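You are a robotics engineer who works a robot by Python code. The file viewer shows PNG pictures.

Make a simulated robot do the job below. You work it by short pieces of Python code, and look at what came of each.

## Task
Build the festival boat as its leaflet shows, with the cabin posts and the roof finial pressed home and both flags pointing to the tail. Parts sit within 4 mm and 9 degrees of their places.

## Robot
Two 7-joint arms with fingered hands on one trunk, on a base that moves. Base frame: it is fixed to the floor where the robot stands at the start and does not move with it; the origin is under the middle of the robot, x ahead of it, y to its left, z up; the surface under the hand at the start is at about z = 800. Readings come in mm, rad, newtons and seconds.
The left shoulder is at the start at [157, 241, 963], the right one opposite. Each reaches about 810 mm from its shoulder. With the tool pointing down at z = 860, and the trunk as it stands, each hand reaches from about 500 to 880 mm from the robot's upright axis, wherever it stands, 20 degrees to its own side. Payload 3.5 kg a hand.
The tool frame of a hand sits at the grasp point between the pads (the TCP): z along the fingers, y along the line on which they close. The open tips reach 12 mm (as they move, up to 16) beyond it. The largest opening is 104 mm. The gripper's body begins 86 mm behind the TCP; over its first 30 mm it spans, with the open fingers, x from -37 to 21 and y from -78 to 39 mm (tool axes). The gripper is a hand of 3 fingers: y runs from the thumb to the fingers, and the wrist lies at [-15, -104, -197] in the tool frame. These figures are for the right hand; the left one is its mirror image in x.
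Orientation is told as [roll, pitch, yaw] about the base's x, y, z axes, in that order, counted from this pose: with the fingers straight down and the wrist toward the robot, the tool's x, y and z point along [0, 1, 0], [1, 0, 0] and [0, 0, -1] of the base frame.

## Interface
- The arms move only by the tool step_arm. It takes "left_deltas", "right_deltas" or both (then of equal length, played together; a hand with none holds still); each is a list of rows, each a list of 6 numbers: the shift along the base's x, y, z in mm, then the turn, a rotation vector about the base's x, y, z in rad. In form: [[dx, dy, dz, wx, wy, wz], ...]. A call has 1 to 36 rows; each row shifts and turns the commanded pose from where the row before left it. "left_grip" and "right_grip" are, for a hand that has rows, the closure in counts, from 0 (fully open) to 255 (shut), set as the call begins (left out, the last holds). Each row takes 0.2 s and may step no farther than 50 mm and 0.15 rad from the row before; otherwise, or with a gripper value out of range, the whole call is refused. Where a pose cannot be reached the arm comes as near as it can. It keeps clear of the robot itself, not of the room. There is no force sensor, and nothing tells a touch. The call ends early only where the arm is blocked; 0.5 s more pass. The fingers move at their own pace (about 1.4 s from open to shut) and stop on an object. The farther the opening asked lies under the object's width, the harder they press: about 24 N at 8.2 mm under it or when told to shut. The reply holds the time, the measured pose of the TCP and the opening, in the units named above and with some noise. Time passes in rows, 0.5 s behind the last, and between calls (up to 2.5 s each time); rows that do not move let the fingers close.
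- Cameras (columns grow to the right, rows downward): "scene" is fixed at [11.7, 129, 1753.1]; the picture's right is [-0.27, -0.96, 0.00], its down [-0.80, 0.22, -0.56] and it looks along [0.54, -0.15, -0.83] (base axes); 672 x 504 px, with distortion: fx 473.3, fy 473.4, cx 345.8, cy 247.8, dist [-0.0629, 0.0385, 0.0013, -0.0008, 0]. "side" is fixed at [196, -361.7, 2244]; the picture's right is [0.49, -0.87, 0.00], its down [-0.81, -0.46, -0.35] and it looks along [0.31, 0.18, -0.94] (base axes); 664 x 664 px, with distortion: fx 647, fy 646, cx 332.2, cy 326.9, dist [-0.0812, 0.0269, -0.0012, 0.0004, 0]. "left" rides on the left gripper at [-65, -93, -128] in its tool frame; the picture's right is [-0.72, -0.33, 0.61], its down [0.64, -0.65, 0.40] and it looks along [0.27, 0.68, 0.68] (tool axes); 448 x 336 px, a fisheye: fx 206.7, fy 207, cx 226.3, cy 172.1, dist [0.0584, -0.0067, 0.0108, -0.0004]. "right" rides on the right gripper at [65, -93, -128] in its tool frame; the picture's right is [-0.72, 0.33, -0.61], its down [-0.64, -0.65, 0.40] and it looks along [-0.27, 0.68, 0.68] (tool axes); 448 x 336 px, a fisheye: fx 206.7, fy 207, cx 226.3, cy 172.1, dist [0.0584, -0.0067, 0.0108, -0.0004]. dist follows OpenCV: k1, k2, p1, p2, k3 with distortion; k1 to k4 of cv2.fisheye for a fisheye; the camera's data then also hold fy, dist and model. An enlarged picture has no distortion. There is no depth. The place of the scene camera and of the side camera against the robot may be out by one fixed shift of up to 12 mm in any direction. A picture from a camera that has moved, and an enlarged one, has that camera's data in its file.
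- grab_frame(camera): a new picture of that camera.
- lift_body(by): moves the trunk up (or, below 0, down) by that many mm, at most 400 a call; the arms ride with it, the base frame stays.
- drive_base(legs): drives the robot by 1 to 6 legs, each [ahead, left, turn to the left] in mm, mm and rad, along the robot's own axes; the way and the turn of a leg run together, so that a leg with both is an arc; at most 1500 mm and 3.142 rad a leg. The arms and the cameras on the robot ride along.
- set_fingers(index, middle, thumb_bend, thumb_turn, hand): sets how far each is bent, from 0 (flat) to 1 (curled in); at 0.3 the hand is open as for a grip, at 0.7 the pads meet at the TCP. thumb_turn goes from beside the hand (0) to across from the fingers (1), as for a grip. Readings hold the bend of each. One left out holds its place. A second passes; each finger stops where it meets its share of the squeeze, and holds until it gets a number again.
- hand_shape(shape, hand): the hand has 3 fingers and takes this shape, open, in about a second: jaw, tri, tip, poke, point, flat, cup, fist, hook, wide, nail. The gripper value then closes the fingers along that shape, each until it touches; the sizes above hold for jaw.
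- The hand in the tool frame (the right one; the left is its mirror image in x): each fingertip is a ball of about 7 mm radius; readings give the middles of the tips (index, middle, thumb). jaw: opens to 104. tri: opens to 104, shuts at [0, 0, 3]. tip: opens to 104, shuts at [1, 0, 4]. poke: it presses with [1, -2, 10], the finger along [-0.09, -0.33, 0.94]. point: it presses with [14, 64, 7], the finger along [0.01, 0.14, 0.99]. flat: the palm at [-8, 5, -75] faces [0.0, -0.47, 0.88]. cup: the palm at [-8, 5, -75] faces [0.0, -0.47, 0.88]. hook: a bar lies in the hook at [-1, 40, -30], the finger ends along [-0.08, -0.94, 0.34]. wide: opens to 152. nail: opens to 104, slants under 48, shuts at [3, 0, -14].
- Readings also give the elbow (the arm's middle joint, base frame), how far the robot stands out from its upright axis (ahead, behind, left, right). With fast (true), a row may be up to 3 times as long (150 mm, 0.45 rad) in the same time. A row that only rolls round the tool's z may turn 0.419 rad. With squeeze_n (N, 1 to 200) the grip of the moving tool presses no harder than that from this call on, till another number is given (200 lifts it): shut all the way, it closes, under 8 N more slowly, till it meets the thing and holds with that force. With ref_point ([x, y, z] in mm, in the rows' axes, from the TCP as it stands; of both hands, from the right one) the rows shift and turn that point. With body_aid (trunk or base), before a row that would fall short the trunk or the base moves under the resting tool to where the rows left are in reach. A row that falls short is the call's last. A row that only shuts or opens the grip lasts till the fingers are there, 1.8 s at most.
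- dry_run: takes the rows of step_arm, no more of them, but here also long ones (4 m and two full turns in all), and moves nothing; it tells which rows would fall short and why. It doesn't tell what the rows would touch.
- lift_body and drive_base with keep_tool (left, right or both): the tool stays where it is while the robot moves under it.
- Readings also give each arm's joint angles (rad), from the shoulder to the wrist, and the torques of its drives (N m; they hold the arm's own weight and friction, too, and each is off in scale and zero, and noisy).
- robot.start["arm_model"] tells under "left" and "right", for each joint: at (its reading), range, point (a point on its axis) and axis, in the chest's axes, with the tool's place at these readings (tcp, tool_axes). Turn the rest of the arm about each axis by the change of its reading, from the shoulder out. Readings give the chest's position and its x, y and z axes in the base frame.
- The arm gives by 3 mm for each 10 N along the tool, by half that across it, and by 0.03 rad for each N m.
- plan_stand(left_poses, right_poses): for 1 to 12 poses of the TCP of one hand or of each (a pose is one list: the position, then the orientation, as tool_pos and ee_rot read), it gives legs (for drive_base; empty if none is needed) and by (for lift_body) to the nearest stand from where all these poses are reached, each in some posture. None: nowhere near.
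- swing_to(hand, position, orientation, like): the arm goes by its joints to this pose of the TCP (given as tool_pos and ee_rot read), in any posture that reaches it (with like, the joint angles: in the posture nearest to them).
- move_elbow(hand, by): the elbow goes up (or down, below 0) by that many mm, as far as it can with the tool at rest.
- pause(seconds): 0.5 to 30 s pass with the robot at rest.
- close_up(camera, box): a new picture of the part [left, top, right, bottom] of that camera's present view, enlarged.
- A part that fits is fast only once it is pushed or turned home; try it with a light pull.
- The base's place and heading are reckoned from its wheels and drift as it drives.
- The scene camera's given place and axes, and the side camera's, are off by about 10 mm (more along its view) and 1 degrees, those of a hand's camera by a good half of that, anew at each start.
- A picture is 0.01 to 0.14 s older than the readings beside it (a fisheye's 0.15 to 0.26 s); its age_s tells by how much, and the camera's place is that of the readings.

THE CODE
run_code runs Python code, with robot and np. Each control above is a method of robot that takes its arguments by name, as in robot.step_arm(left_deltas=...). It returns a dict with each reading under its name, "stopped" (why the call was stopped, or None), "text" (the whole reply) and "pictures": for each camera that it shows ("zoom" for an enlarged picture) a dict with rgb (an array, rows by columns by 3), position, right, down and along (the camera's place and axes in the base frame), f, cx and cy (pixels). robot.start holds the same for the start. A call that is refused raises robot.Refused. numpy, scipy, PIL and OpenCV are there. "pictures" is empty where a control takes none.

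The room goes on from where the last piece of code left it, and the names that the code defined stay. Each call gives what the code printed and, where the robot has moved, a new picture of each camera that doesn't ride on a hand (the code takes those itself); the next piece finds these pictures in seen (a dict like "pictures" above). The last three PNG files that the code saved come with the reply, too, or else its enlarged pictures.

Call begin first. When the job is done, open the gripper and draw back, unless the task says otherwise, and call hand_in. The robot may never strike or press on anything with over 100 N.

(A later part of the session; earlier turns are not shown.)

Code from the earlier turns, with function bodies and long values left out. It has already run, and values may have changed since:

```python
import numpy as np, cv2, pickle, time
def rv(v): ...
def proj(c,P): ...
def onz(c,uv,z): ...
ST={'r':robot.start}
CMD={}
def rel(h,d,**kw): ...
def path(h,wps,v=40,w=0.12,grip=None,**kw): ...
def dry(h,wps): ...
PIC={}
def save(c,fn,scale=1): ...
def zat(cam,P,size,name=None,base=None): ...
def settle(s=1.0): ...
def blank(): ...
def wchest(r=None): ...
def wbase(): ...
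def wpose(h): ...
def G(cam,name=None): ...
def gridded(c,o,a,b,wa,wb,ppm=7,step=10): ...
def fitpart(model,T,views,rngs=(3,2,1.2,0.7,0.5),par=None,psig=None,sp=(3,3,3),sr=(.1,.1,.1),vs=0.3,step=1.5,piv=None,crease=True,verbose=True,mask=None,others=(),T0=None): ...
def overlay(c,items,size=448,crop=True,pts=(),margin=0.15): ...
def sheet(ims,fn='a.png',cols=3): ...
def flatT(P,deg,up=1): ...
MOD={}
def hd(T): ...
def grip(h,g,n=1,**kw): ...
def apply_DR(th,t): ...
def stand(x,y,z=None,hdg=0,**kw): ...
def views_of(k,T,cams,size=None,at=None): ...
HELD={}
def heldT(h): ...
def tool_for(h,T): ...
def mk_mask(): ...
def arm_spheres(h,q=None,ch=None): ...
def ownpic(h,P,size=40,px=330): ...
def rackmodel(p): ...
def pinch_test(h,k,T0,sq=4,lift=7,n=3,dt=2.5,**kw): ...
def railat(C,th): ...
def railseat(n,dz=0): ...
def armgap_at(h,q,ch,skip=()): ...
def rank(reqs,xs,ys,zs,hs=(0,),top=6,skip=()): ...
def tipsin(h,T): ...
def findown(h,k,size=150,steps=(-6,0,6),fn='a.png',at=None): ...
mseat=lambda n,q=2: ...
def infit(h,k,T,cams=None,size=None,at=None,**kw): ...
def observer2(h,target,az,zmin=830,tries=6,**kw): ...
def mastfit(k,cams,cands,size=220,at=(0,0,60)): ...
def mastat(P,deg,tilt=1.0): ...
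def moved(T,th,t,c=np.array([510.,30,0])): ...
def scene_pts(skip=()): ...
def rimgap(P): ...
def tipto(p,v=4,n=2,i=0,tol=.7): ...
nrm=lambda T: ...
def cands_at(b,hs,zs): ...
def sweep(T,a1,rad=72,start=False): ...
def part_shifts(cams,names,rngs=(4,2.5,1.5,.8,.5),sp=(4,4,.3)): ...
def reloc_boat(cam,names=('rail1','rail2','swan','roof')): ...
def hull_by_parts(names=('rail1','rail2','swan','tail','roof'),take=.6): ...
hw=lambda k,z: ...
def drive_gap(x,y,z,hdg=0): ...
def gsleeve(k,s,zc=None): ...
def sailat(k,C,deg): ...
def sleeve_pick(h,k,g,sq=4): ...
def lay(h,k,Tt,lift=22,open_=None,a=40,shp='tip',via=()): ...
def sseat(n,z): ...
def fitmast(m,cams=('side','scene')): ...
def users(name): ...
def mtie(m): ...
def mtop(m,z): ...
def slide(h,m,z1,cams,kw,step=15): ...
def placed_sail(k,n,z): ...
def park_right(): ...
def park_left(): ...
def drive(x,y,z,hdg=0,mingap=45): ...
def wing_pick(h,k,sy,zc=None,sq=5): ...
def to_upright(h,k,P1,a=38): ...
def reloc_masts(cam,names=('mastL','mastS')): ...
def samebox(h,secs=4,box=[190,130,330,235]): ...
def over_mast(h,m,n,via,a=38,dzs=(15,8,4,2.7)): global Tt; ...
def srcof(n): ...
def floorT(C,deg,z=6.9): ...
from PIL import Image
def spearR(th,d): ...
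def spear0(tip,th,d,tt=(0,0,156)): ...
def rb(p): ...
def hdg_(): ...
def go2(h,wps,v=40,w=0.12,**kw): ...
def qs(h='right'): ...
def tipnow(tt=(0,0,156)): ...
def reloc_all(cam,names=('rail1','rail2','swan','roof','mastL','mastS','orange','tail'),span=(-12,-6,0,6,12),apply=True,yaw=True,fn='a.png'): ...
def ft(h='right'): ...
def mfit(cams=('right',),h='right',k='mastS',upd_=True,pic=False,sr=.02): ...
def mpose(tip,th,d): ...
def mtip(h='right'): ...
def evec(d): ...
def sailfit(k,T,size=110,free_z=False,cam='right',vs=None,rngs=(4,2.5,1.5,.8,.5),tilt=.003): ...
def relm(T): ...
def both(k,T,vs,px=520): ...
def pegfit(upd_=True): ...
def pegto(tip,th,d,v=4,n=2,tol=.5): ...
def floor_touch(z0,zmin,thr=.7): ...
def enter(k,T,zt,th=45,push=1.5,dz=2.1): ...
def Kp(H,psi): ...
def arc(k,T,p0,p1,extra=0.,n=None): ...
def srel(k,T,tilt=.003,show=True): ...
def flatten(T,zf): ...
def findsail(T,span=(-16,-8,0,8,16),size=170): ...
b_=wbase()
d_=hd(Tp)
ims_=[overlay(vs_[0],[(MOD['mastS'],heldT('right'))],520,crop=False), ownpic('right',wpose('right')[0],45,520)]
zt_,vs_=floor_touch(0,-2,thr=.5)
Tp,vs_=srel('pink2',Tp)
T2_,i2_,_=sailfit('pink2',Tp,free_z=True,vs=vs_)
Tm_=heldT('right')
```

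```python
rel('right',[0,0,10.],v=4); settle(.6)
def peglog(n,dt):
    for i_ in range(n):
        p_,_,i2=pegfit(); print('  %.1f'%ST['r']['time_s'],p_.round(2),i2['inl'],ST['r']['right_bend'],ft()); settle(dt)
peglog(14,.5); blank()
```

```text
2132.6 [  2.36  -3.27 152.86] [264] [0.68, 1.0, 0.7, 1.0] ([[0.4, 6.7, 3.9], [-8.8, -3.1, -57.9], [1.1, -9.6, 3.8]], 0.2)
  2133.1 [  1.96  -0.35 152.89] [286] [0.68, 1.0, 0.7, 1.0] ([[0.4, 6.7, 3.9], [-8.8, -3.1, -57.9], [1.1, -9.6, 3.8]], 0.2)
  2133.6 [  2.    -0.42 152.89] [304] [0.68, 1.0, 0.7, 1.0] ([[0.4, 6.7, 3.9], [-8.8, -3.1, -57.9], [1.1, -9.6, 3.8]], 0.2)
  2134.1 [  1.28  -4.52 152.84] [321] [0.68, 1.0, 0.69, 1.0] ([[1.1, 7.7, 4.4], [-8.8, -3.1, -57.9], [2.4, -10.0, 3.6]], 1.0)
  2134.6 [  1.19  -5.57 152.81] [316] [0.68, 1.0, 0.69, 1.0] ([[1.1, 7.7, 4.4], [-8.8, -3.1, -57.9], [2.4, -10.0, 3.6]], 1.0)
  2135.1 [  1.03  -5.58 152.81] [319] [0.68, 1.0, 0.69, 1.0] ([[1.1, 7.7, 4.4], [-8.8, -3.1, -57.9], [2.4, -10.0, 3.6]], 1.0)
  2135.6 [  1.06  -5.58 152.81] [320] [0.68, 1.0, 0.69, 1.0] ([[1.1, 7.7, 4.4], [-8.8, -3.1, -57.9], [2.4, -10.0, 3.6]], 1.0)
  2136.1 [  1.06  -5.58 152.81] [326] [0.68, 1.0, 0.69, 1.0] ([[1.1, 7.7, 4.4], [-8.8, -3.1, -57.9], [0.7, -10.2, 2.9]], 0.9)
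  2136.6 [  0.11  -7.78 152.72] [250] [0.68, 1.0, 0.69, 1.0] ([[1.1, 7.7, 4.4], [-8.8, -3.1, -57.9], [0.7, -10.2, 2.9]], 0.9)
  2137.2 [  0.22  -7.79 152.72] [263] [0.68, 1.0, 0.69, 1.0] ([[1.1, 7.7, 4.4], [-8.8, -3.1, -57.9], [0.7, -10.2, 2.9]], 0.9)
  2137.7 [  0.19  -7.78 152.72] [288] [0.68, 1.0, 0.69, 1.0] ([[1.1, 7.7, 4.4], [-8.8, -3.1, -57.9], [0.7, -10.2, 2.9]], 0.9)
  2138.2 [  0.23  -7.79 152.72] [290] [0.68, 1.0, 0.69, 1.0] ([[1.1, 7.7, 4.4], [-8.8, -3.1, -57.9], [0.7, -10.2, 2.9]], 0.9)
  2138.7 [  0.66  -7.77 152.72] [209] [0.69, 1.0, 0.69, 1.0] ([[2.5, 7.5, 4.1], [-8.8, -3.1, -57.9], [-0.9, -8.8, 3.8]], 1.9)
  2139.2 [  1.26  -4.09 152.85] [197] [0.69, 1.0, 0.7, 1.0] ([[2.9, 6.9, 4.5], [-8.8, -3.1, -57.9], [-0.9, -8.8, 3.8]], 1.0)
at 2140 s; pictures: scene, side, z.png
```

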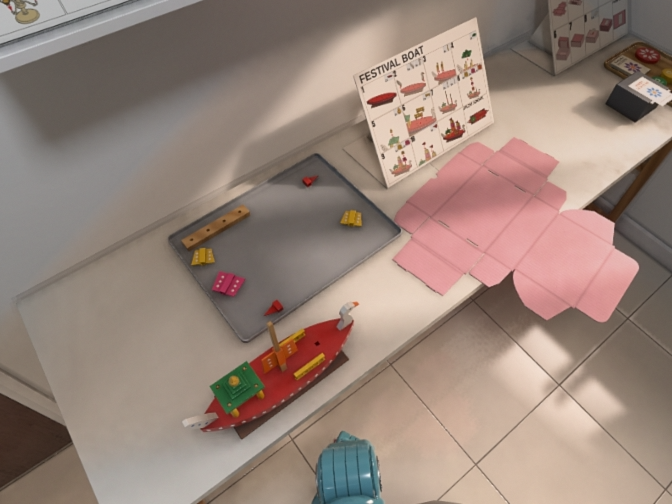

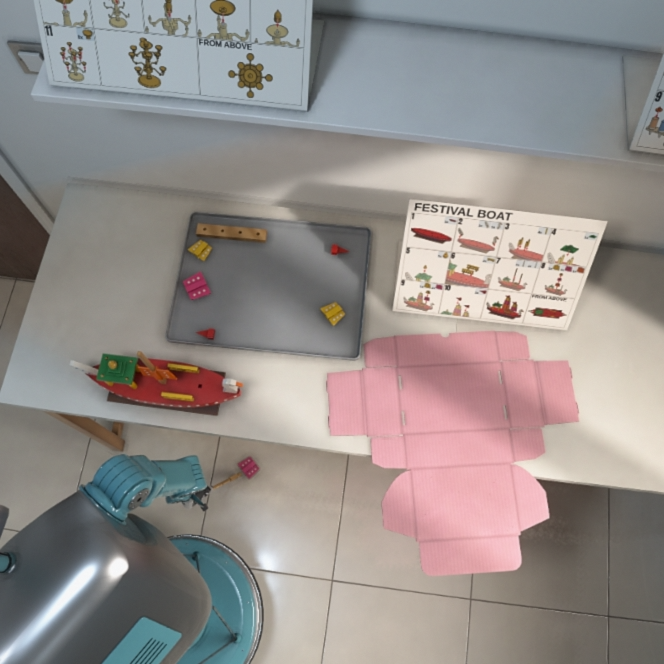

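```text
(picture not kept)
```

```python
grip('right',255,n=3,squeeze_n=14); settle(1)
peglog(12,.7); mfit(sr=.05); print(tipsin('right',heldT('right'))); save(ownpic('right',wpose('right')[0],45,420),'a.png')
```

```text
2141.4 [  1.07  -7.13 152.75] [305] [0.68, 1.0, 0.7, 1.0] ([[0.2, 7.4, 3.8], [-8.8, -3.1, -57.9], [1.2, -8.2, 2.7]], 0.0)
  2142.1 [  1.09  -7.13 152.75] [301] [0.68, 1.0, 0.7, 1.0] ([[0.2, 7.4, 3.8], [-8.8, -3.1, -57.9], [1.2, -8.2, 2.7]], 0.0)
  2142.8 [  1.1   -7.13 152.75] [300] [0.68, 1.0, 0.7, 1.0] ([[0.2, 7.4, 3.8], [-8.8, -3.1, -57.9], [1.2, -8.2, 2.7]], 0.0)
  2143.5 [  1.14  -7.13 152.75] [298] [0.68, 1.0, 0.7, 1.0] ([[0.2, 7.4, 3.8], [-8.8, -3.1, -57.9], [1.2, -8.2, 2.7]], 0.0)
  2144.2 [  1.16  -7.12 152.75] [297] [0.68, 1.0, 0.7, 1.0] ([[0.2, 7.4, 3.8], [-8.8, -3.1, -57.9], [1.2, -8.2, 2.7]], 0.0)
  2144.9 [  1.2   -7.12 152.75] [307] [0.68, 1.0, 0.7, 1.0] ([[0.2, 7.4, 3.8], [-8.8, -3.1, -57.9], [1.2, -8.2, 2.7]], 0.0)
  2145.6 [  1.24  -7.11 152.75] [307] [0.68, 1.0, 0.7, 1.0] ([[0.2, 7.4, 3.8], [-8.8, -3.1, -57.9], [1.2, -8.2, 2.7]], 0.1)
  2146.3 [  0.25  -7.44 152.74] [296] [0.68, 1.0, 0.7, 1.0] ([[0.5, 6.8, 5.2], [-8.8, -3.1, -57.9], [1.2, -8.2, 2.7]], 0.1)
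  2147.0 [  0.28  -7.51 152.74] [299] [0.68, 1.0, 0.7, 1.0] ([[0.5, 6.8, 5.2], [-8.8, -3.1, -57.9], [1.2, -8.2, 2.7]], 0.1)
  2147.7 [  0.43  -7.55 152.74] [298] [0.68, 1.0, 0.7, 1.0] ([[0.5, 6.8, 5.2], [-8.8, -3.1, -57.9], [1.2, -8.2, 2.7]], 0.1)
  2148.4 [ -0.37  -7.95 152.72] [269] [0.68, 1.0, 0.7, 1.0] ([[0.5, 6.8, 5.2], [-8.8, -3.1, -57.9], [0.0, -9.2, 3.1]], 0.1)
  2149.1 [ -0.26  -7.96 152.72] [291] [0.68, 1.0, 0.7, 1.0] ([[0.5, 6.8, 5.2], [-8.8, -3.1, -57.9], [0.0, -9.2, 3.1]], 0.1)
  t 2150 tip in tool [ -0.2  -8.2 152.8] top [-0.1 -0.2 -9.7] roll 3.4 [189] [333] [[0.5, 6.8, 5.2], [0.0, -9.2, 3.1]]
[array([ -7.74,  -0.13, 128.12]), array([  5.79,   8.42, 190.64]), array([  8.34,  -0.59, 129.42])]
at 2150 s; pictures: scene, side, a.png
```

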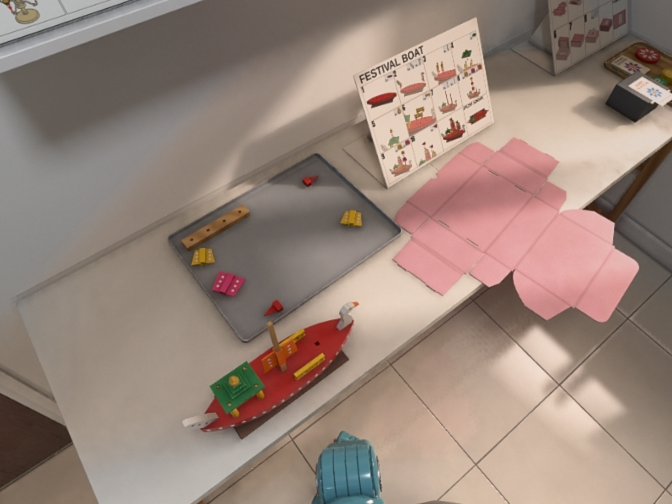

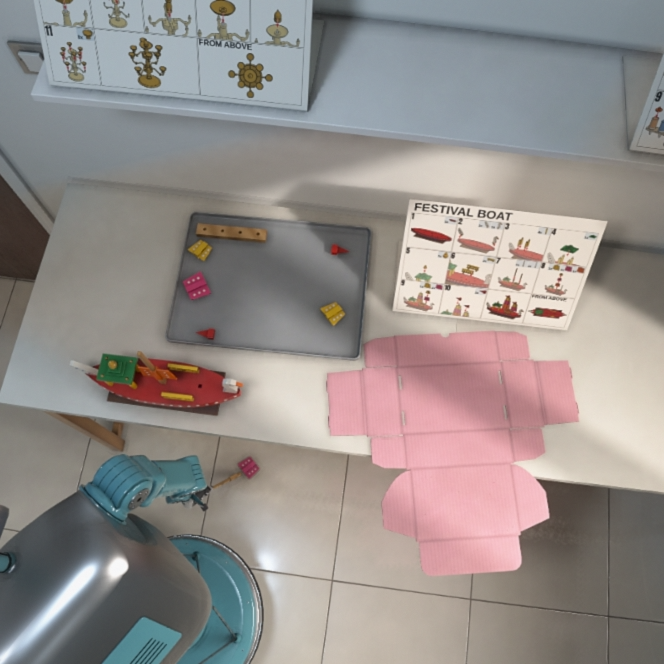

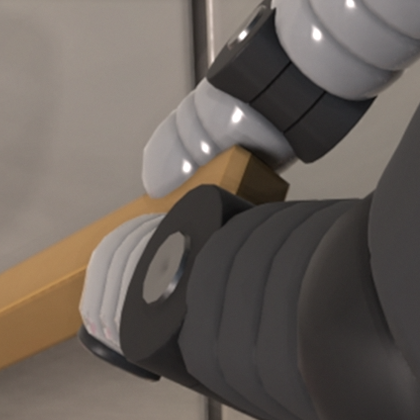

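```python
d_=hd(Tp); pegto(Tp[0]*[1,1,0]-10*evec(d_)+[0,0,7],43,d_,v=4); pegfit(); qs()
zt_,vs_=floor_touch(0,-1.5,thr=.55); print('touch at tip z',zt_)
rel('right',[0,0,2.5],v=2); settle(.6); print(pegfit()[0],mtip())
Tp=flatten(Tp,zt_-1.9); Tp,vs_=srel('pink2',Tp); save(both('pink2',Tp,vs_),'a.png')
```

```text
q [ 0.42  0.25 -0.98  0.53 -0.02 -0.39 -0.33] elb [192.  22. 598.] tcp [221.9  26.9 111.1] chest [-75. 147. 909.] [-3.0, 751.0] [607.0, 240.0, 580.0, 361.0]
    (np.float64(7.18), [0.07, -8.29, 152.75], 314)
    (np.float64(5.37), [0.09, -8.28, 152.75], 324)
    (np.float64(4.95), [0.07, -8.27, 152.75], 329)
    (np.float64(4.31), [0.96, -7.96, 152.77], 322)
    (np.float64(2.74), [1.03, -9.5, 152.69], 317)
touch at tip z 3.5905253052524992
[  0.98  -8.06 152.76] [306.9 -45.9   5.3]
  tip in sail (up,side,in) [ -3.28   3.34 -11.77] hd -39.6 incl 0.0 roll 0.0 [318.1 -50.8   8.6] tipz 5.3 [280] [365]
at 2159 s; pictures: scene, side, a.png
```

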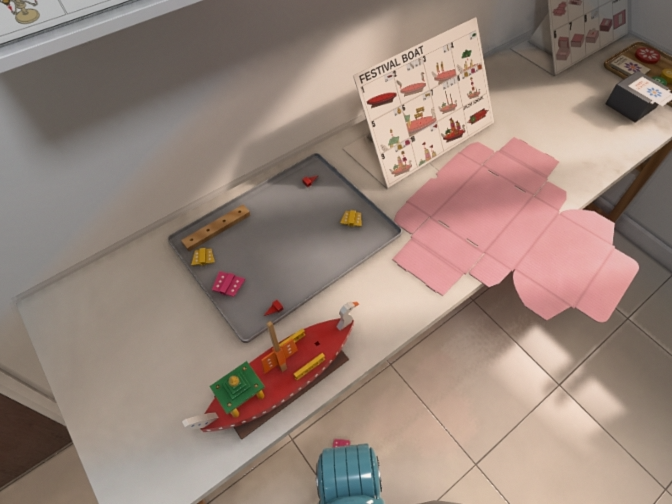

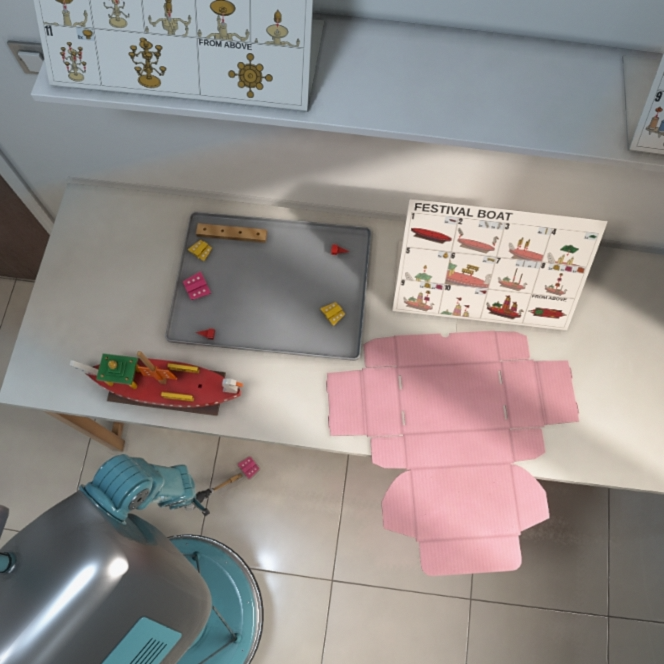

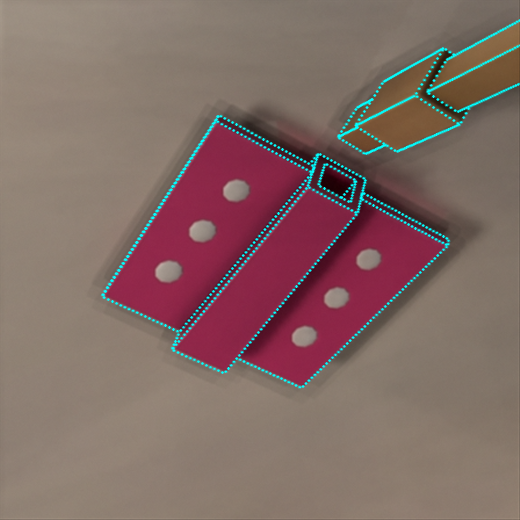

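```python
def servo_in(k,T,up_,in_,gain=.75,v=2):
    e=evec(hd(T)); q=T[1].T@(mtip()-T[0]); rel('right',e*(in_-q[2])*(gain if in_<0 else 1)-T[1][:,1]*q[1]*gain+[0,0,(up_-q[0])*gain],v=v); settle(.5); return srel(k,T)
Tp,vs_=servo_in('pink2',Tp,-3.2,-4,gain=.9,v=3)
Tp,vs_=servo_in('pink2',Tp,-3.2,-2.5)
Tp,vs_=servo_in('pink2',Tp,-3.2,2.)
Tp,vs_=servo_in('pink2',Tp,-3.2,2.5,gain=.6)
ims_=[Image.fromarray(zat('right',mtip(),40)['rgb']).resize((400,400))]
for i_ in range(3):
    rel('right',evec(hd(Tp))*2.5+[0,0,1.5],v=1.5); settle(.5); Tp,vs_=srel('pink2',Tp,tilt=.05)
    if i_ in(0,2): ims_.append(Image.fromarray(zat('right',mtip(),40)['rgb']).resize((400,400)))
sheet(ims_)
```

```text
tip in sail (up,side,in) [-4.66  0.63 -3.64] hd -39.5 incl -0.0 roll 0.0 [317.1 -50.4   8.6] tipz 3.9 [268] [356]
  tip in sail (up,side,in) [-2.52 -0.14 -2.43] hd -39.5 incl -0.0 roll -0.0 [316.9 -50.5   8.6] tipz 6.1 [253] [345]
  tip in sail (up,side,in) [-3.46  0.04  1.07] hd -39.5 incl -0.0 roll -0.0 [318.3 -51.2   8.6] tipz 5.1 [230] [327]
  tip in sail (up,side,in) [-4.04 -0.74  1.54] hd -39.5 incl -0.0 roll -0.0 [317.7 -51.5   8.6] tipz 4.5 [237] [330]
  tip in sail (up,side,in) [-2.95 -0.5   1.6 ] hd -39.8 incl 0.1 roll -0.0 [319.9 -52.5   8.7] tipz 5.7 [208] [307]
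  tip in sail (up,side,in) [-2.14 -0.68  1.1 ] hd -40.5 incl 1.1 roll -0.2 [322.5 -53.9   9.5] tipz 7.4 [177] [283]
  tip in sail (up,side,in) [-1.84 -0.48  0.84] hd -40.3 incl 2.3 roll 0.1 [324.3 -55.9  10.6] tipz 8.7 [178] [269]
at 2167 s; pictures: scene, side, a.png
```

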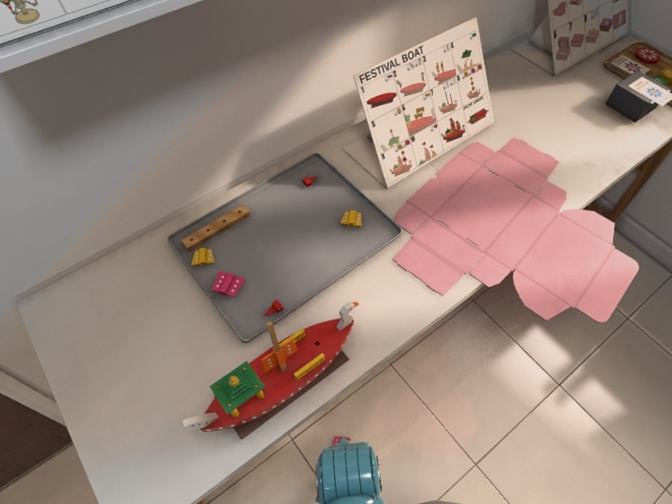

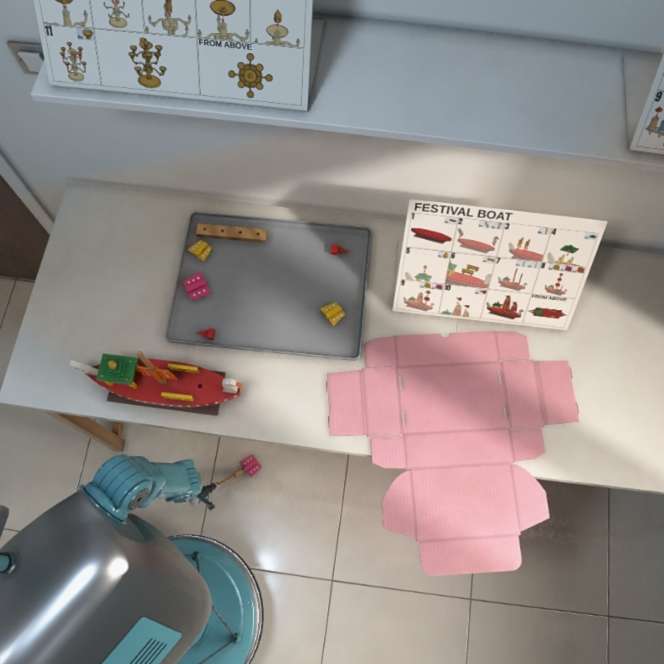

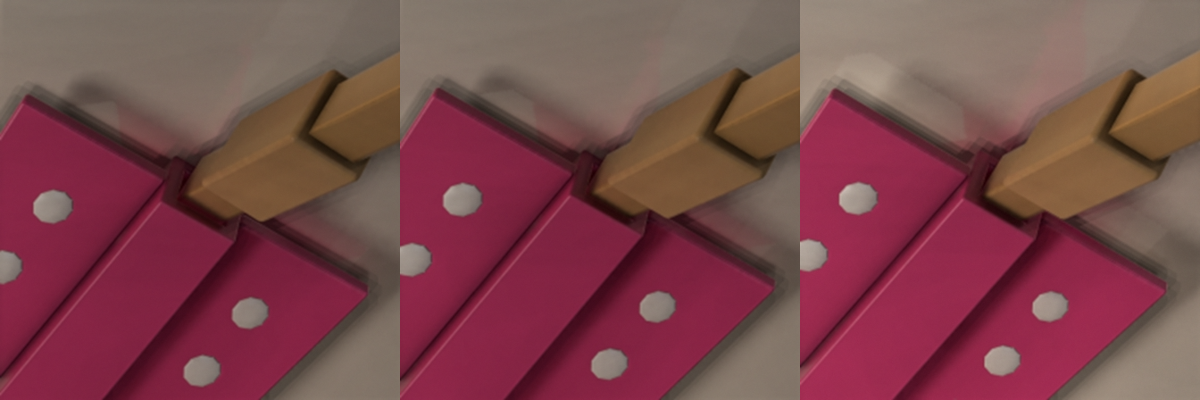

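```python
ims_=[]
for i_ in range(3):
    rel('right',evec(-39.5)*4+[0,0,3.],v=2.5); settle(.5); Te=(Tp[0]+evec(-39.5)*4,Tp[1]); Tp,vs_=srel('pink2',Te,tilt=.08)
    ims_.append(both('pink2',Tp,vs_,400))
ims_+=[Image.fromarray(zat(c_,mtip(),s_)['rgb']).resize((400,400)) for c_,s_ in (('right',40),('side',110),('scene',110))]
sheet(ims_)
```

```text
tip in sail (up,side,in) [-0.63 -0.   -0.71] hd -40.2 incl 1.3 roll 0.1 [326.6 -57.7   9.7] tipz 9.1 [164] [251]
  tip in sail (up,side,in) [ 4.17  0.28 -1.62] hd -40.9 incl 1.0 roll -0.3 [331.  -61.3   9.4] tipz 13.6 [136] [194]
  tip in sail (up,side,in) [7.68 0.21 2.1 ] hd -41.2 incl 1.1 roll 0.6 [331.1 -62.    9.5] tipz 17.2 [126] [191]
at 2171 s; pictures: scene, side, a.png
```

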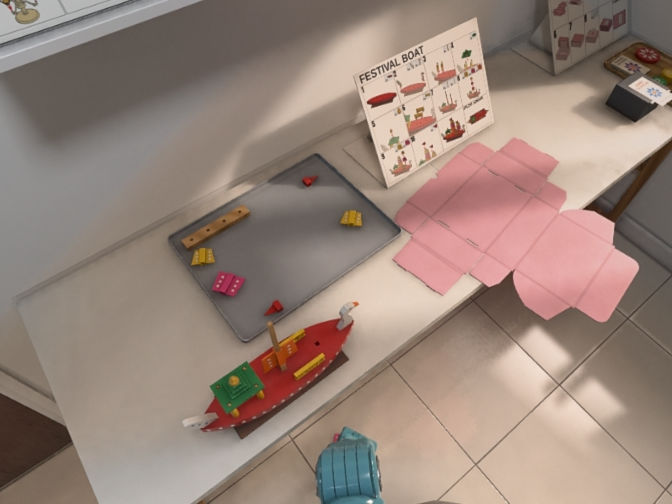

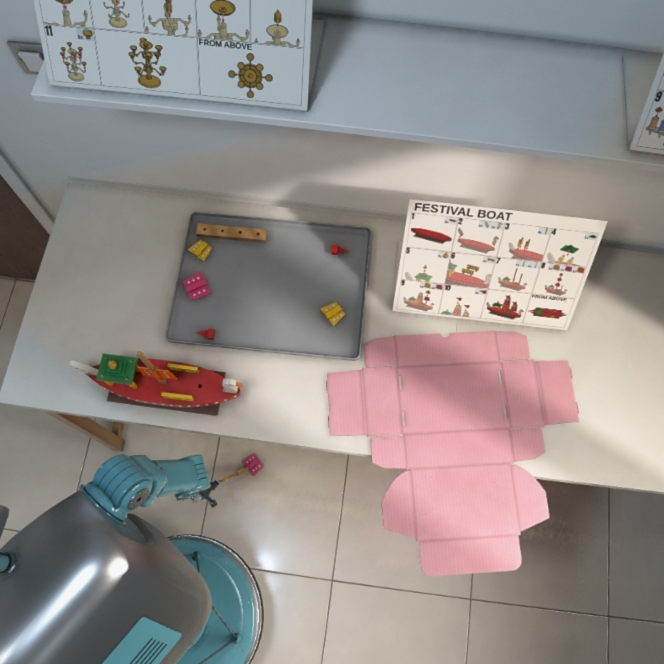

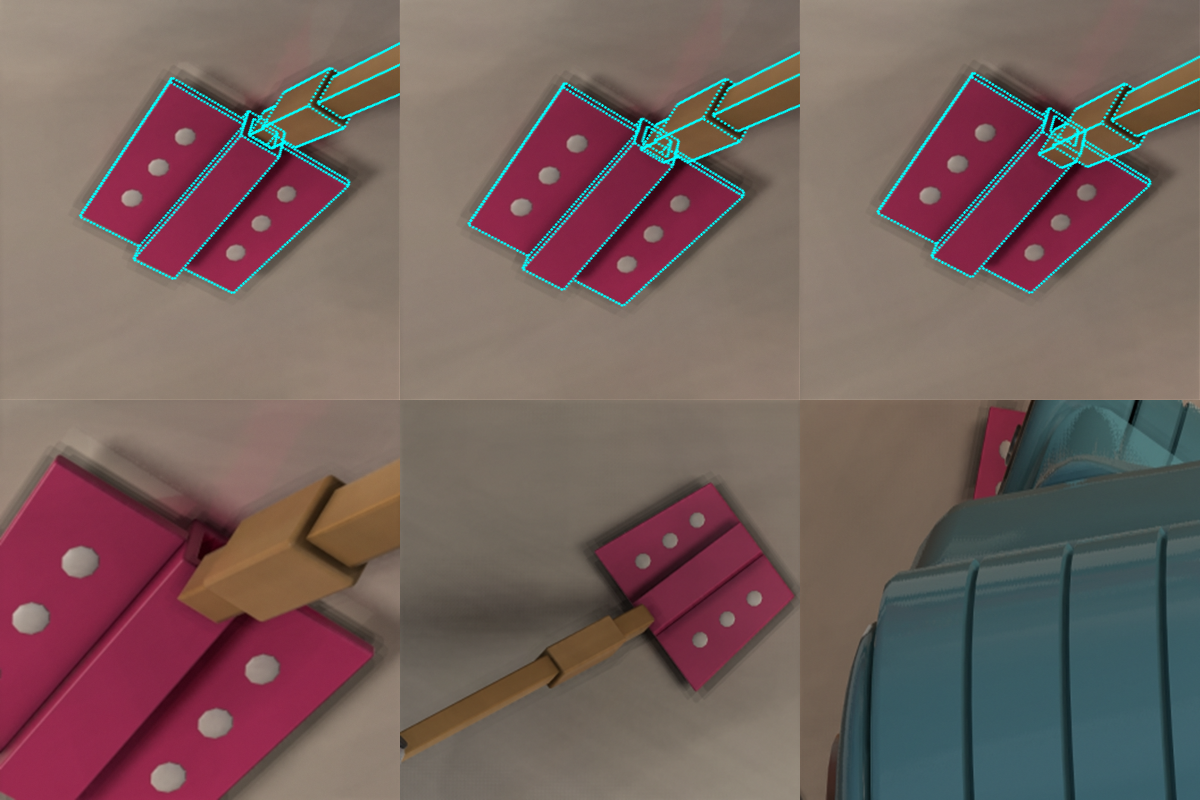

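```python
Tp=flatten(Tp,zt_-1.9); ZFL=zt_-1.9
rel('right',[0,0,25],v=10); settle(.5)
z1_=zat('side',[330,365,60],330); z2_=zat('scene',[330,365,60],400)
ims_=[gridded(z1_) if False else Image.fromarray(z1_['rgb']).resize((600,600))]
if z2_ is not None: ims_.append(Image.fromarray(z2_['rgb']).resize((600,600)))
c_=G('right'); print(proj(c_,np.array([320,370,10.])))
ims_.append(Image.fromarray(c_['rgb']).resize((800,600)))
sheet(ims_); PIC['leg_side']=z1_; print(z1_['rgb'].shape)
```

```text
[365.63 202.49]
(664, 664, 3)
at 2172 s; pictures: scene, side, a.png
```

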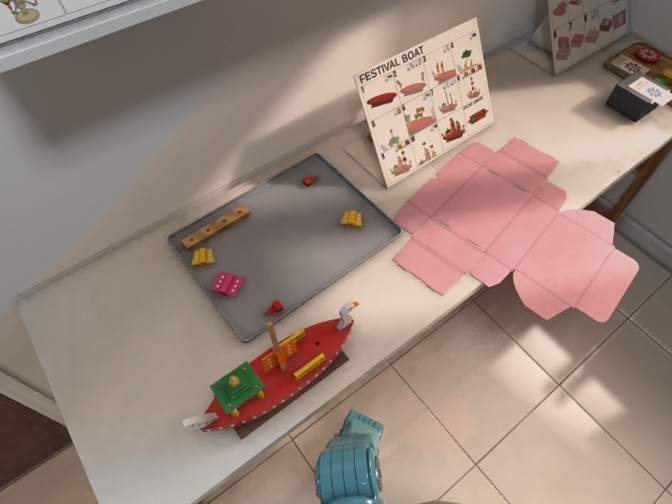

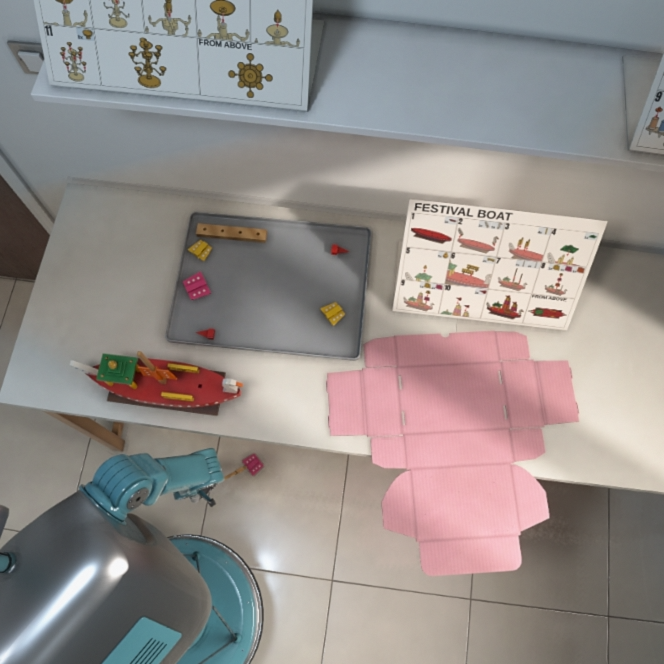

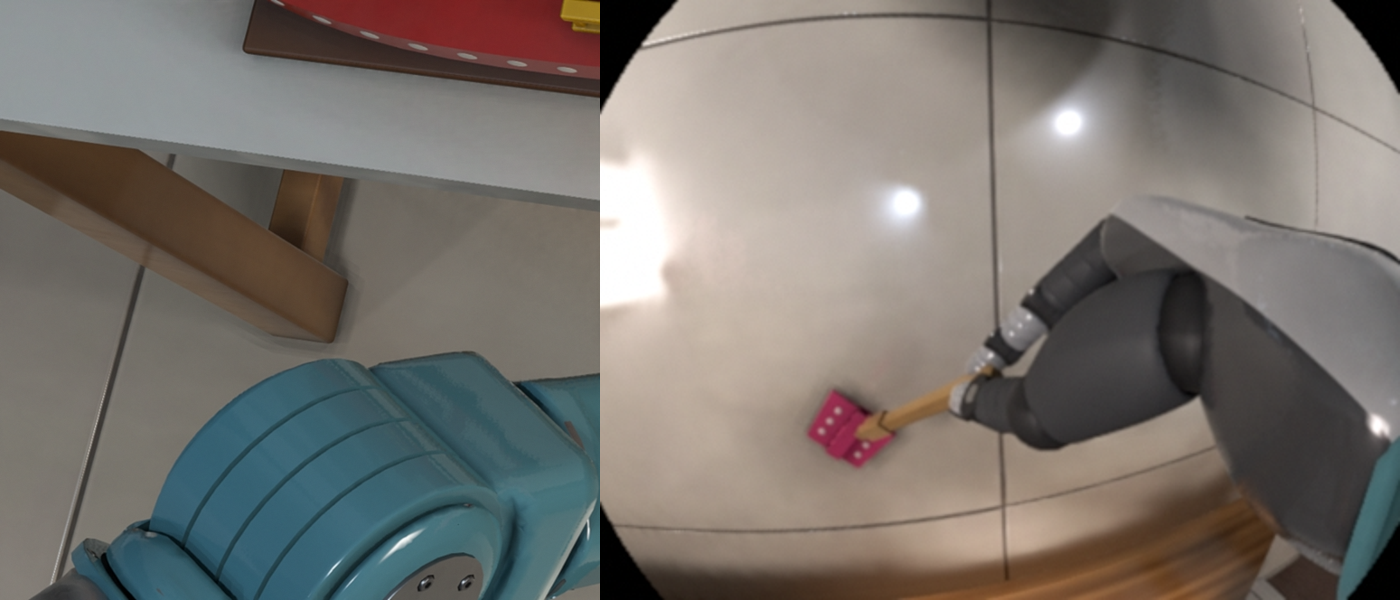

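```python
k_=664/600
LEG=[onz(z1_,(u*k_,v*k_),0) for u,v in ((333,342),(347,283),(275,336))]; print(np.round(LEG,1))
print([ (proj(z1_,LEG[0]+[0,0,z_])/k_).round(0) for z_ in (200,400,560)], [(proj(z1_,LEG[2]+[0,0,z_])/k_).round(0) for z_ in (200,400)])
zs_=[zat('side',[345,-95,7],150)]; res_=[]
for dx_ in (-8,0,8):
    for dy_ in (-24,-16,-8):
        T2,info=fitpart(MOD['pink2'],(Tp[0]*[1,1,0]+[dx_,dy_,5],Tp[1]),zs_,rngs=(6,4,2,1.2),sp=(8,8,.1),sr=(.003,.003,.1),verbose=False,vs=.01); res_.append((info['inl'][0],info['nvis'][0],T2))
n_,v_,Ts_=max(res_,key=lambda t:t[0]); print(n_,v_,Ts_[0],hd(Ts_),Tp[0],hd(Tp))
th_=np.radians(hd(Ts_)-hd(Tp)); t_=(Ts_[0]-rv([0,0,th_])@Tp[0])*[1,1,0]; apply_DR(th_,t_); Tp=flatT([Ts_[0][0],Ts_[0][1],ZFL+6.9],hd(Ts_))
Tp,vs_=srel('pink2',Tp); save(both('pink2',Tp,vs_,420),'a.png'); print(wbase(),wchest()[0])
```

```text
[[312.6 362.9   0. ]
 [348.5 364.4   0. ]
 [310.3 398.4   0. ]]
[array([223., 280.]), array([ 91., 206.]), array([-35., 135.])] [array([160., 274.]), array([ 22., 199.])]
231 274 [328.89 -79.43   5.  ] -42.689641807117894 [331.09 -62.     8.59] -41.15893603768284
  tip in sail (up,side,in) [33.75  0.35  1.38] hd -42.5 incl 0.0 roll 0.0 [328.9 -79.1   8.6] tipz 42.3 [183] [248]
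[-152.63   -6.37    1.05] [-71.83 140.27 908.7 ]
at 2172 s; pictures: a.png
```

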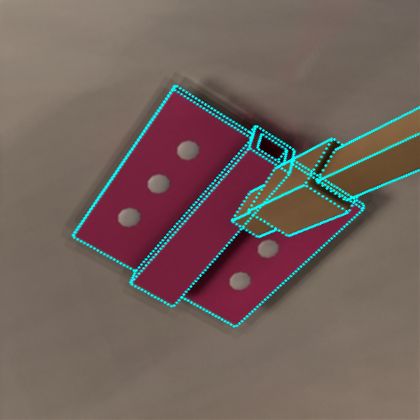

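```python
def edgept(T,zp): return T[0]+T[1]@np.array([0,32.7-.1205*zp,zp])
def pushpose(T,zp,gap,th=58,dm=None,zt=3.6):
    de=hd(T)+6.9; dm=de if dm is None else dm; nrm_=evec(de+90); c=edgept(T,zp)-nrm_*(4+gap); u=spearR(th,dm)[:,2]
    tip=c+u*((6.9-zt)/np.sin(np.radians(th))); tip[2]=ZFL+zt; return tip,dm,nrm_
def track(T,size=130,span=(0,),dhs=(0,)):
    pegfit(); vs=views_of('pink2',T,['right'],size,(0,0,25)); res=[]; C=T[0]+T[1][:,2]*25
    for dx in span:
        for dy in span:
            for dh in dhs:
                T0=flatT(C+[dx,dy,0]-evec(hd(T)+dh)*25,hd(T)+dh)
                try: T2,info=fitpart(MOD['pink2'],T0,vs,rngs=(6,4,2.5,1.5,.8),sp=(6,6,.05),sr=(.003,.003,.2),mask=mk_mask(),verbose=False,vs=.01,step=1.5,others=[(MOD['mastS'],heldT('right'))]); res.append((info['inl'][0]/max(info['nvis'][0],50),T2))
                except Exception: pass
    q,T2=max(res,key=lambda t:t[0]); T2=flatten(T2,ZFL); print('  sail centre',(T2[0]+25*T2[1][:,2]).round(1),'hd %.1f q %.2f'%(hd(T2),q),'tip',mtip().round(1),'in tool',(HELD['right'][1][0]-20*HELD['right'][1][1][:,2]).round(1))
    return T2,vs,q
def mgo(tip,th,d,v=10,w=.06):
    P,R=tool_for('right',mpose(tip,th,d)); Pm,Rm=wpose('right'); Pc,Rc=CMD['right']; wp=[(Pc+(P-Pm),R@Rm.T@Rc)]
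    t=dry('right',wp)
    if 'every row' not in t: print(t[:300]); raise RuntimeError('reach')
    path('right',wp,v=v,w=w)
tip_,dm_,n_=pushpose(Tp,43,6); mgo(tip_+[0,0,25],58,dm_); settle(.5); Tp,vs_,q_=track(Tp); qs()
tip_,dm_,n_=pushpose(Tp,43,4); mgo(tip_,58,dm_,v=8); settle(.5); Tp,vs_,q_=track(Tp); ims_=[both('pink2',Tp,vs_,400)]
tip_,dm_,n_=pushpose(Tp,43,-9); mgo(tip_,58,dm_,v=3); settle(.5)
Te=flatT(Tp[0]+25*Tp[1][:,2]+n_*5-25*evec(hd(Tp)+12),hd(Tp)+12); Tp,vs_,q_=track(Te,dhs=(-8,0,8)); ims_.append(both('pink2',Tp,vs_,400)); sheet(ims_)
```

```text
sail centre [348.7 -96.7   8.6] hd -42.3 q 0.44 tip [ 340.2 -139.8   29.9] in tool [  1.7  -4.4 152.9]
 q [ 0.24  0.73 -1.17  0.94  0.27 -0.08 -0.45] elb [286. -85. 661.] tcp [273.  -91.7 158.6] chest [-72. 140. 909.] [-3.0, 751.0] [607.0, 240.0, 580.0, 491.0]
  sail centre [347.4 -96.5   8.6] hd -42.3 q 0.51 tip [ 337.4 -137.5    6.2] in tool [  1.6  -4.2 152.9]
  sail centre [352.3 -90.4   8.6] hd -37.7 q 0.51 tip [ 347.7 -127.7    4.3] in tool [  5.5  -4.6 152.8]
at 2179 s; pictures: scene, side, a.png
```

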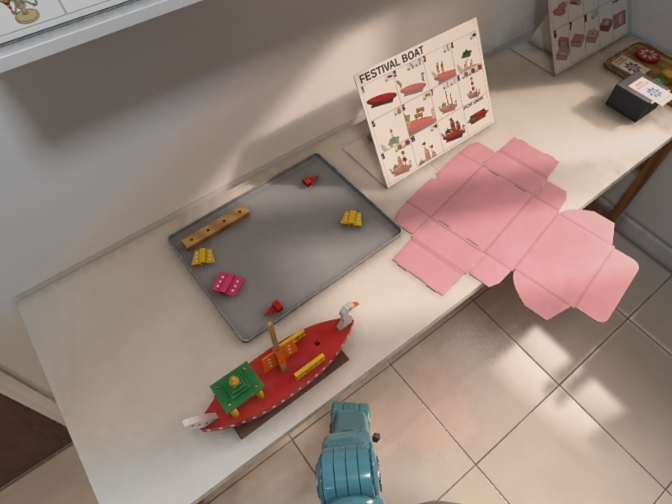

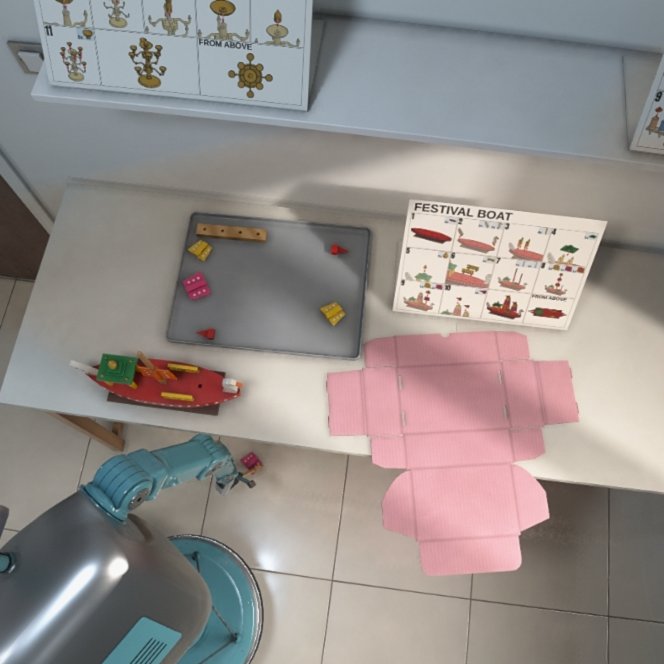

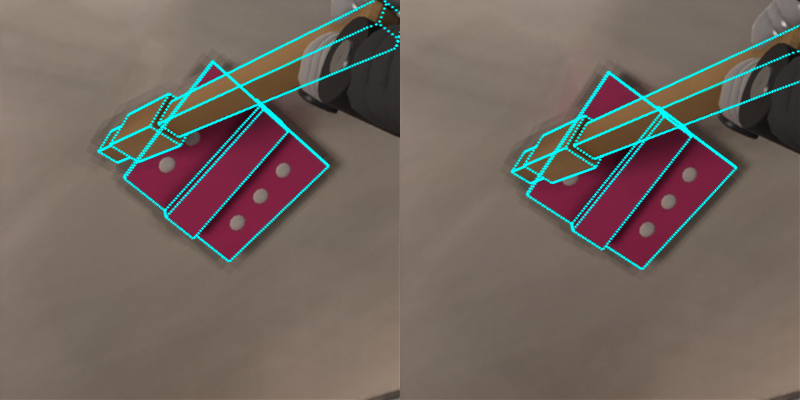

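```python
def edgegap(h='right'):
    C,Rr=arm_spheres(h); dx=np.maximum(297-C[:,0],0); dz=np.maximum(np.maximum(765-C[:,2],C[:,2]-800),0); g=np.hypot(dx,dz)-Rr
    gl=np.hypot(np.maximum(np.abs(C[:,0]-330)-18,0),np.maximum(np.abs(C[:,1]-381)-18,0))-Rr
    return round(g.min()),round(gl.min())
def shoulder(): ch=wchest(); return ch[0]+ch[1]@np.array([20,-240.5,0])
def wristof(T): return T[0]+T[1]@np.array([-15,-104.4,-197.2])
def put_shoulder(S,hdg):
    b=np.r_[S[:2],0]-rv([0,0,np.radians(hdg)])@np.array([176,-240.5,0]); stand(b[0],b[1],None,hdg); settle(.6)
rel('right',-n_*5,v=3); rel('right',[0,0,20],v=10); settle(.5); mfit(sr=.05)
tip_,dm_,n_=pushpose(Tp,47,8,th=50); mgo(tip_+[0,0,22],50,dm_); settle(.5); print(edgegap(),shoulder(),wristof(wpose('right')))
W_=wristof(tool_for('right',mpose(tip_,50,dm_))); print(W_)
put_shoulder(np.array([118,W_[1]+20]),64); print(edgegap()); qs()
mgo(tip_+[0,0,22],50,dm_); settle(.5); Tp,vs_,q_=track(Tp,span=(-7,0,7)); print(edgegap()); qs(); save(both('pink2',Tp,vs_,400),'a.png')
```

```text
t 2181 tip in tool [  1.8  -2.8 152.9] top [-0.2 -0.7 -9.7] roll 4.5 [204] [290] [[0.7, 7.1, 3.7], [0.6, -8.5, 3.1]]
(47, 313) [145.27  35.3  899.3 ] [227.48 -59.39 364.87]
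[228.96 -60.62 341.26]
 base [-178.64  -99.19    1.12] chest z 906.0
(66, 387)
 q [ 0.13  0.56 -0.86  0.89 -0.04 -0.24 -0.48] elb [ 219. -152.  642.] tcp [ 245.3 -147.1  144.8] chest [-104.   56.  906.] [-3.0, 751.0] [607.0, 240.0, 580.0, 455.0]
  sail centre [352.1 -92.    8.6] hd -37.6 q 0.72 tip [ 348.6 -137.4   28.4] in tool [  2.4  -3.8 152.9]
(54, 386)
 q [ 0.3   0.58 -1.    0.92  0.19 -0.34 -0.53] elb [ 241. -120.  637.] tcp [263.2 -86.2 144.6] chest [-104.   56.  906.] [-3.0, 751.0] [607.0, 240.0, 580.0, 458.0]
at 2187 s; pictures: scene, side, a.png
```

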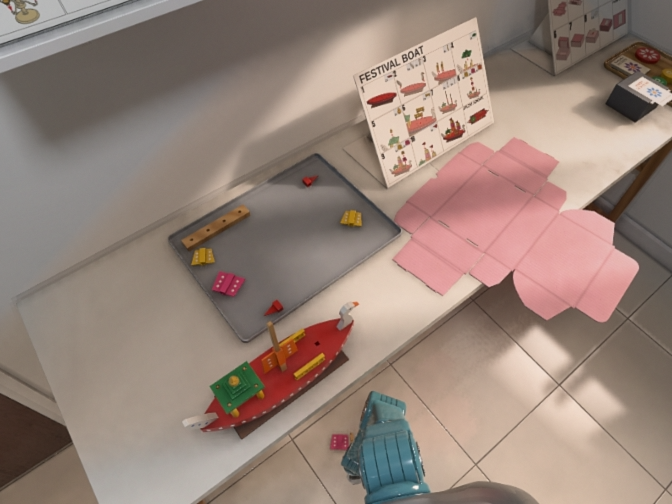

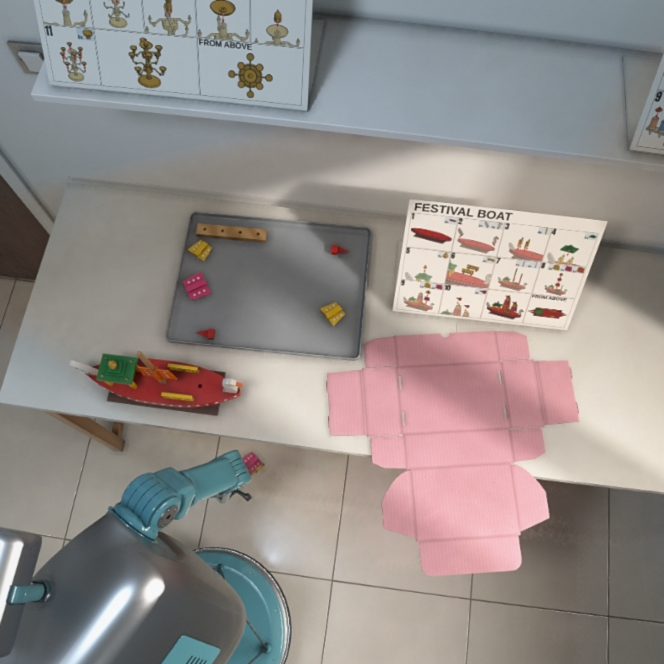

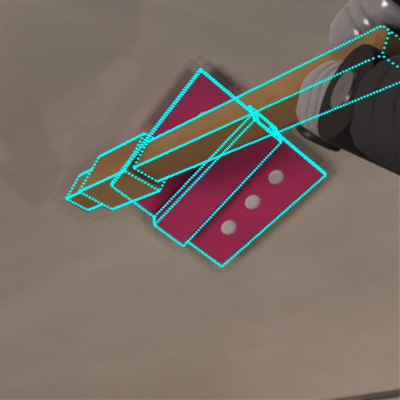

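```python
GOAL=np.array([268.,381.]); TH=50
def want(T):
    C=(T[0]+25*T[1][:,2])[:2]; a=evec(100)[:2]; v=C-GOAL; err=v@np.array([a[1],-a[0]]); return 3+np.clip(.3*err,-15,18),-(v@a),err
def pushstep(T,L=None):
    hw_,left,err=want(T); D=hw_-hd(T); zp=50.5 if D>5 else (6 if D<-5 else 28); L=L or (min(16,max(8,abs(D)*1.2)) if zp!=28 else 45); L=min(L,left)
    tip,dm,n=pushpose(T,zp,4,th=TH); end=tip+n*(L+4)
    S=shoulder(); dist=[np.linalg.norm(wristof(tool_for('right',mpose(p,TH,dm)))-S) for p in (tip,end)]
    if max(dist)>577: print(' need base',np.round(dist)); return T,False,None
    cur=mtip(); back_=cur-n*max(0,(cur-tip)@n); mgo(np.r_[back_[:2],cur[2]],TH,dm,v=4); mgo(tip,TH,dm,v=8); settle(.5); pegfit()
    e=(tip-mtip()); 
    if abs(e[2])>.8: rel('right',[0,0,e[2]*.8],v=2)
    rel('right',n*(L+4)+e*[1,1,0],v=4 if L<20 else 6); settle(.5)
    dh={50.5:1,28:0,6:-1}[zp]*L*.75; Te=flatT(T[0]+25*T[1][:,2]+n*L*(.85 if dh else 1)-25*evec(hd(T)+dh),hd(T)+dh)
    T2,vs,q=track(Te,dhs=(-6,0,6))
    if q<.45: T2,vs,q=track(Te,span=(-7,0,7),dhs=(-10,0,10))
    print('   zp',zp,'L',round(L),'want %.0f left %.0f err %.0f'%want(T2),'gaps',edgegap())
    if q<.4: save(both('pink2',T2,vs,400),'a.png'); raise RuntimeError('lost')
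    return T2,True,vs
ims_=[]
for i_ in range(6):
    Tp,ok_,v_=pushstep(Tp)
    if not ok_: break
    ims_.append(both('pink2',Tp,v_,300))
if ims_: sheet(ims_)
```

```text
sail centre [355.8 -83.4   8.6] hd -23.4 q 0.58 tip [ 363.  -121.3    5. ] in tool [  6.1  -4.3 152.8]
   zp 50.5 L 16 want 5 left 473 err 6 gaps (64, 368)
  sail centre [356.3 -83.    8.6] hd -23.3 q 0.56 tip [ 377.2 -106.2    5.4] in tool [  2.9  -6.1 152.8]
   zp 50.5 L 16 want 5 left 472 err 6 gaps (66, 386)
  sail centre [357.9 -80.6   8.6] hd -23.2 q 0.38 tip [ 374.7 -105.3    4.9] in tool [  2.8  -6.4 152.8]
  sail centre [356.6 -83.6   8.6] hd -23.3 q 0.60 tip [ 374.6 -105.1    4.7] in tool [  2.6  -6.1 152.9]
   zp 50.5 L 16 want 5 left 473 err 7 gaps (62, 386)
  sail centre [361.6 -71.1   8.6] hd -23.0 q 0.34 tip [ 372.4 -109.5    3.9] in tool [  3.9  -4.4 152.9]
  sail centre [356.4 -83.9   8.6] hd -23.7 q 0.62 tip [ 372.2 -109.3    3.7] in tool [  3.8  -4.  152.9]
   zp 50.5 L 16 want 5 left 473 err 6 gaps (60, 386)
  sail centre [354.2 -79.6   8.6] hd -35.3 q 0.47 tip [ 379.7 -107.5    7.4] in tool [  1.3  -7.3 152.8]
   zp 50.5 L 16 want 4 left 469 err 5 gaps (64, 386)
  sail centre [357.2 -71.2   8.6] hd -26.7 q 0.72 tip [ 363.1 -107.6    1.4] in tool [  8.3  -3.1 152.7]
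   zp 50.5 L 16 want 6 left 461 err 9 gaps (59, 360)
at 2218 s; pictures: scene, side, a.png
```

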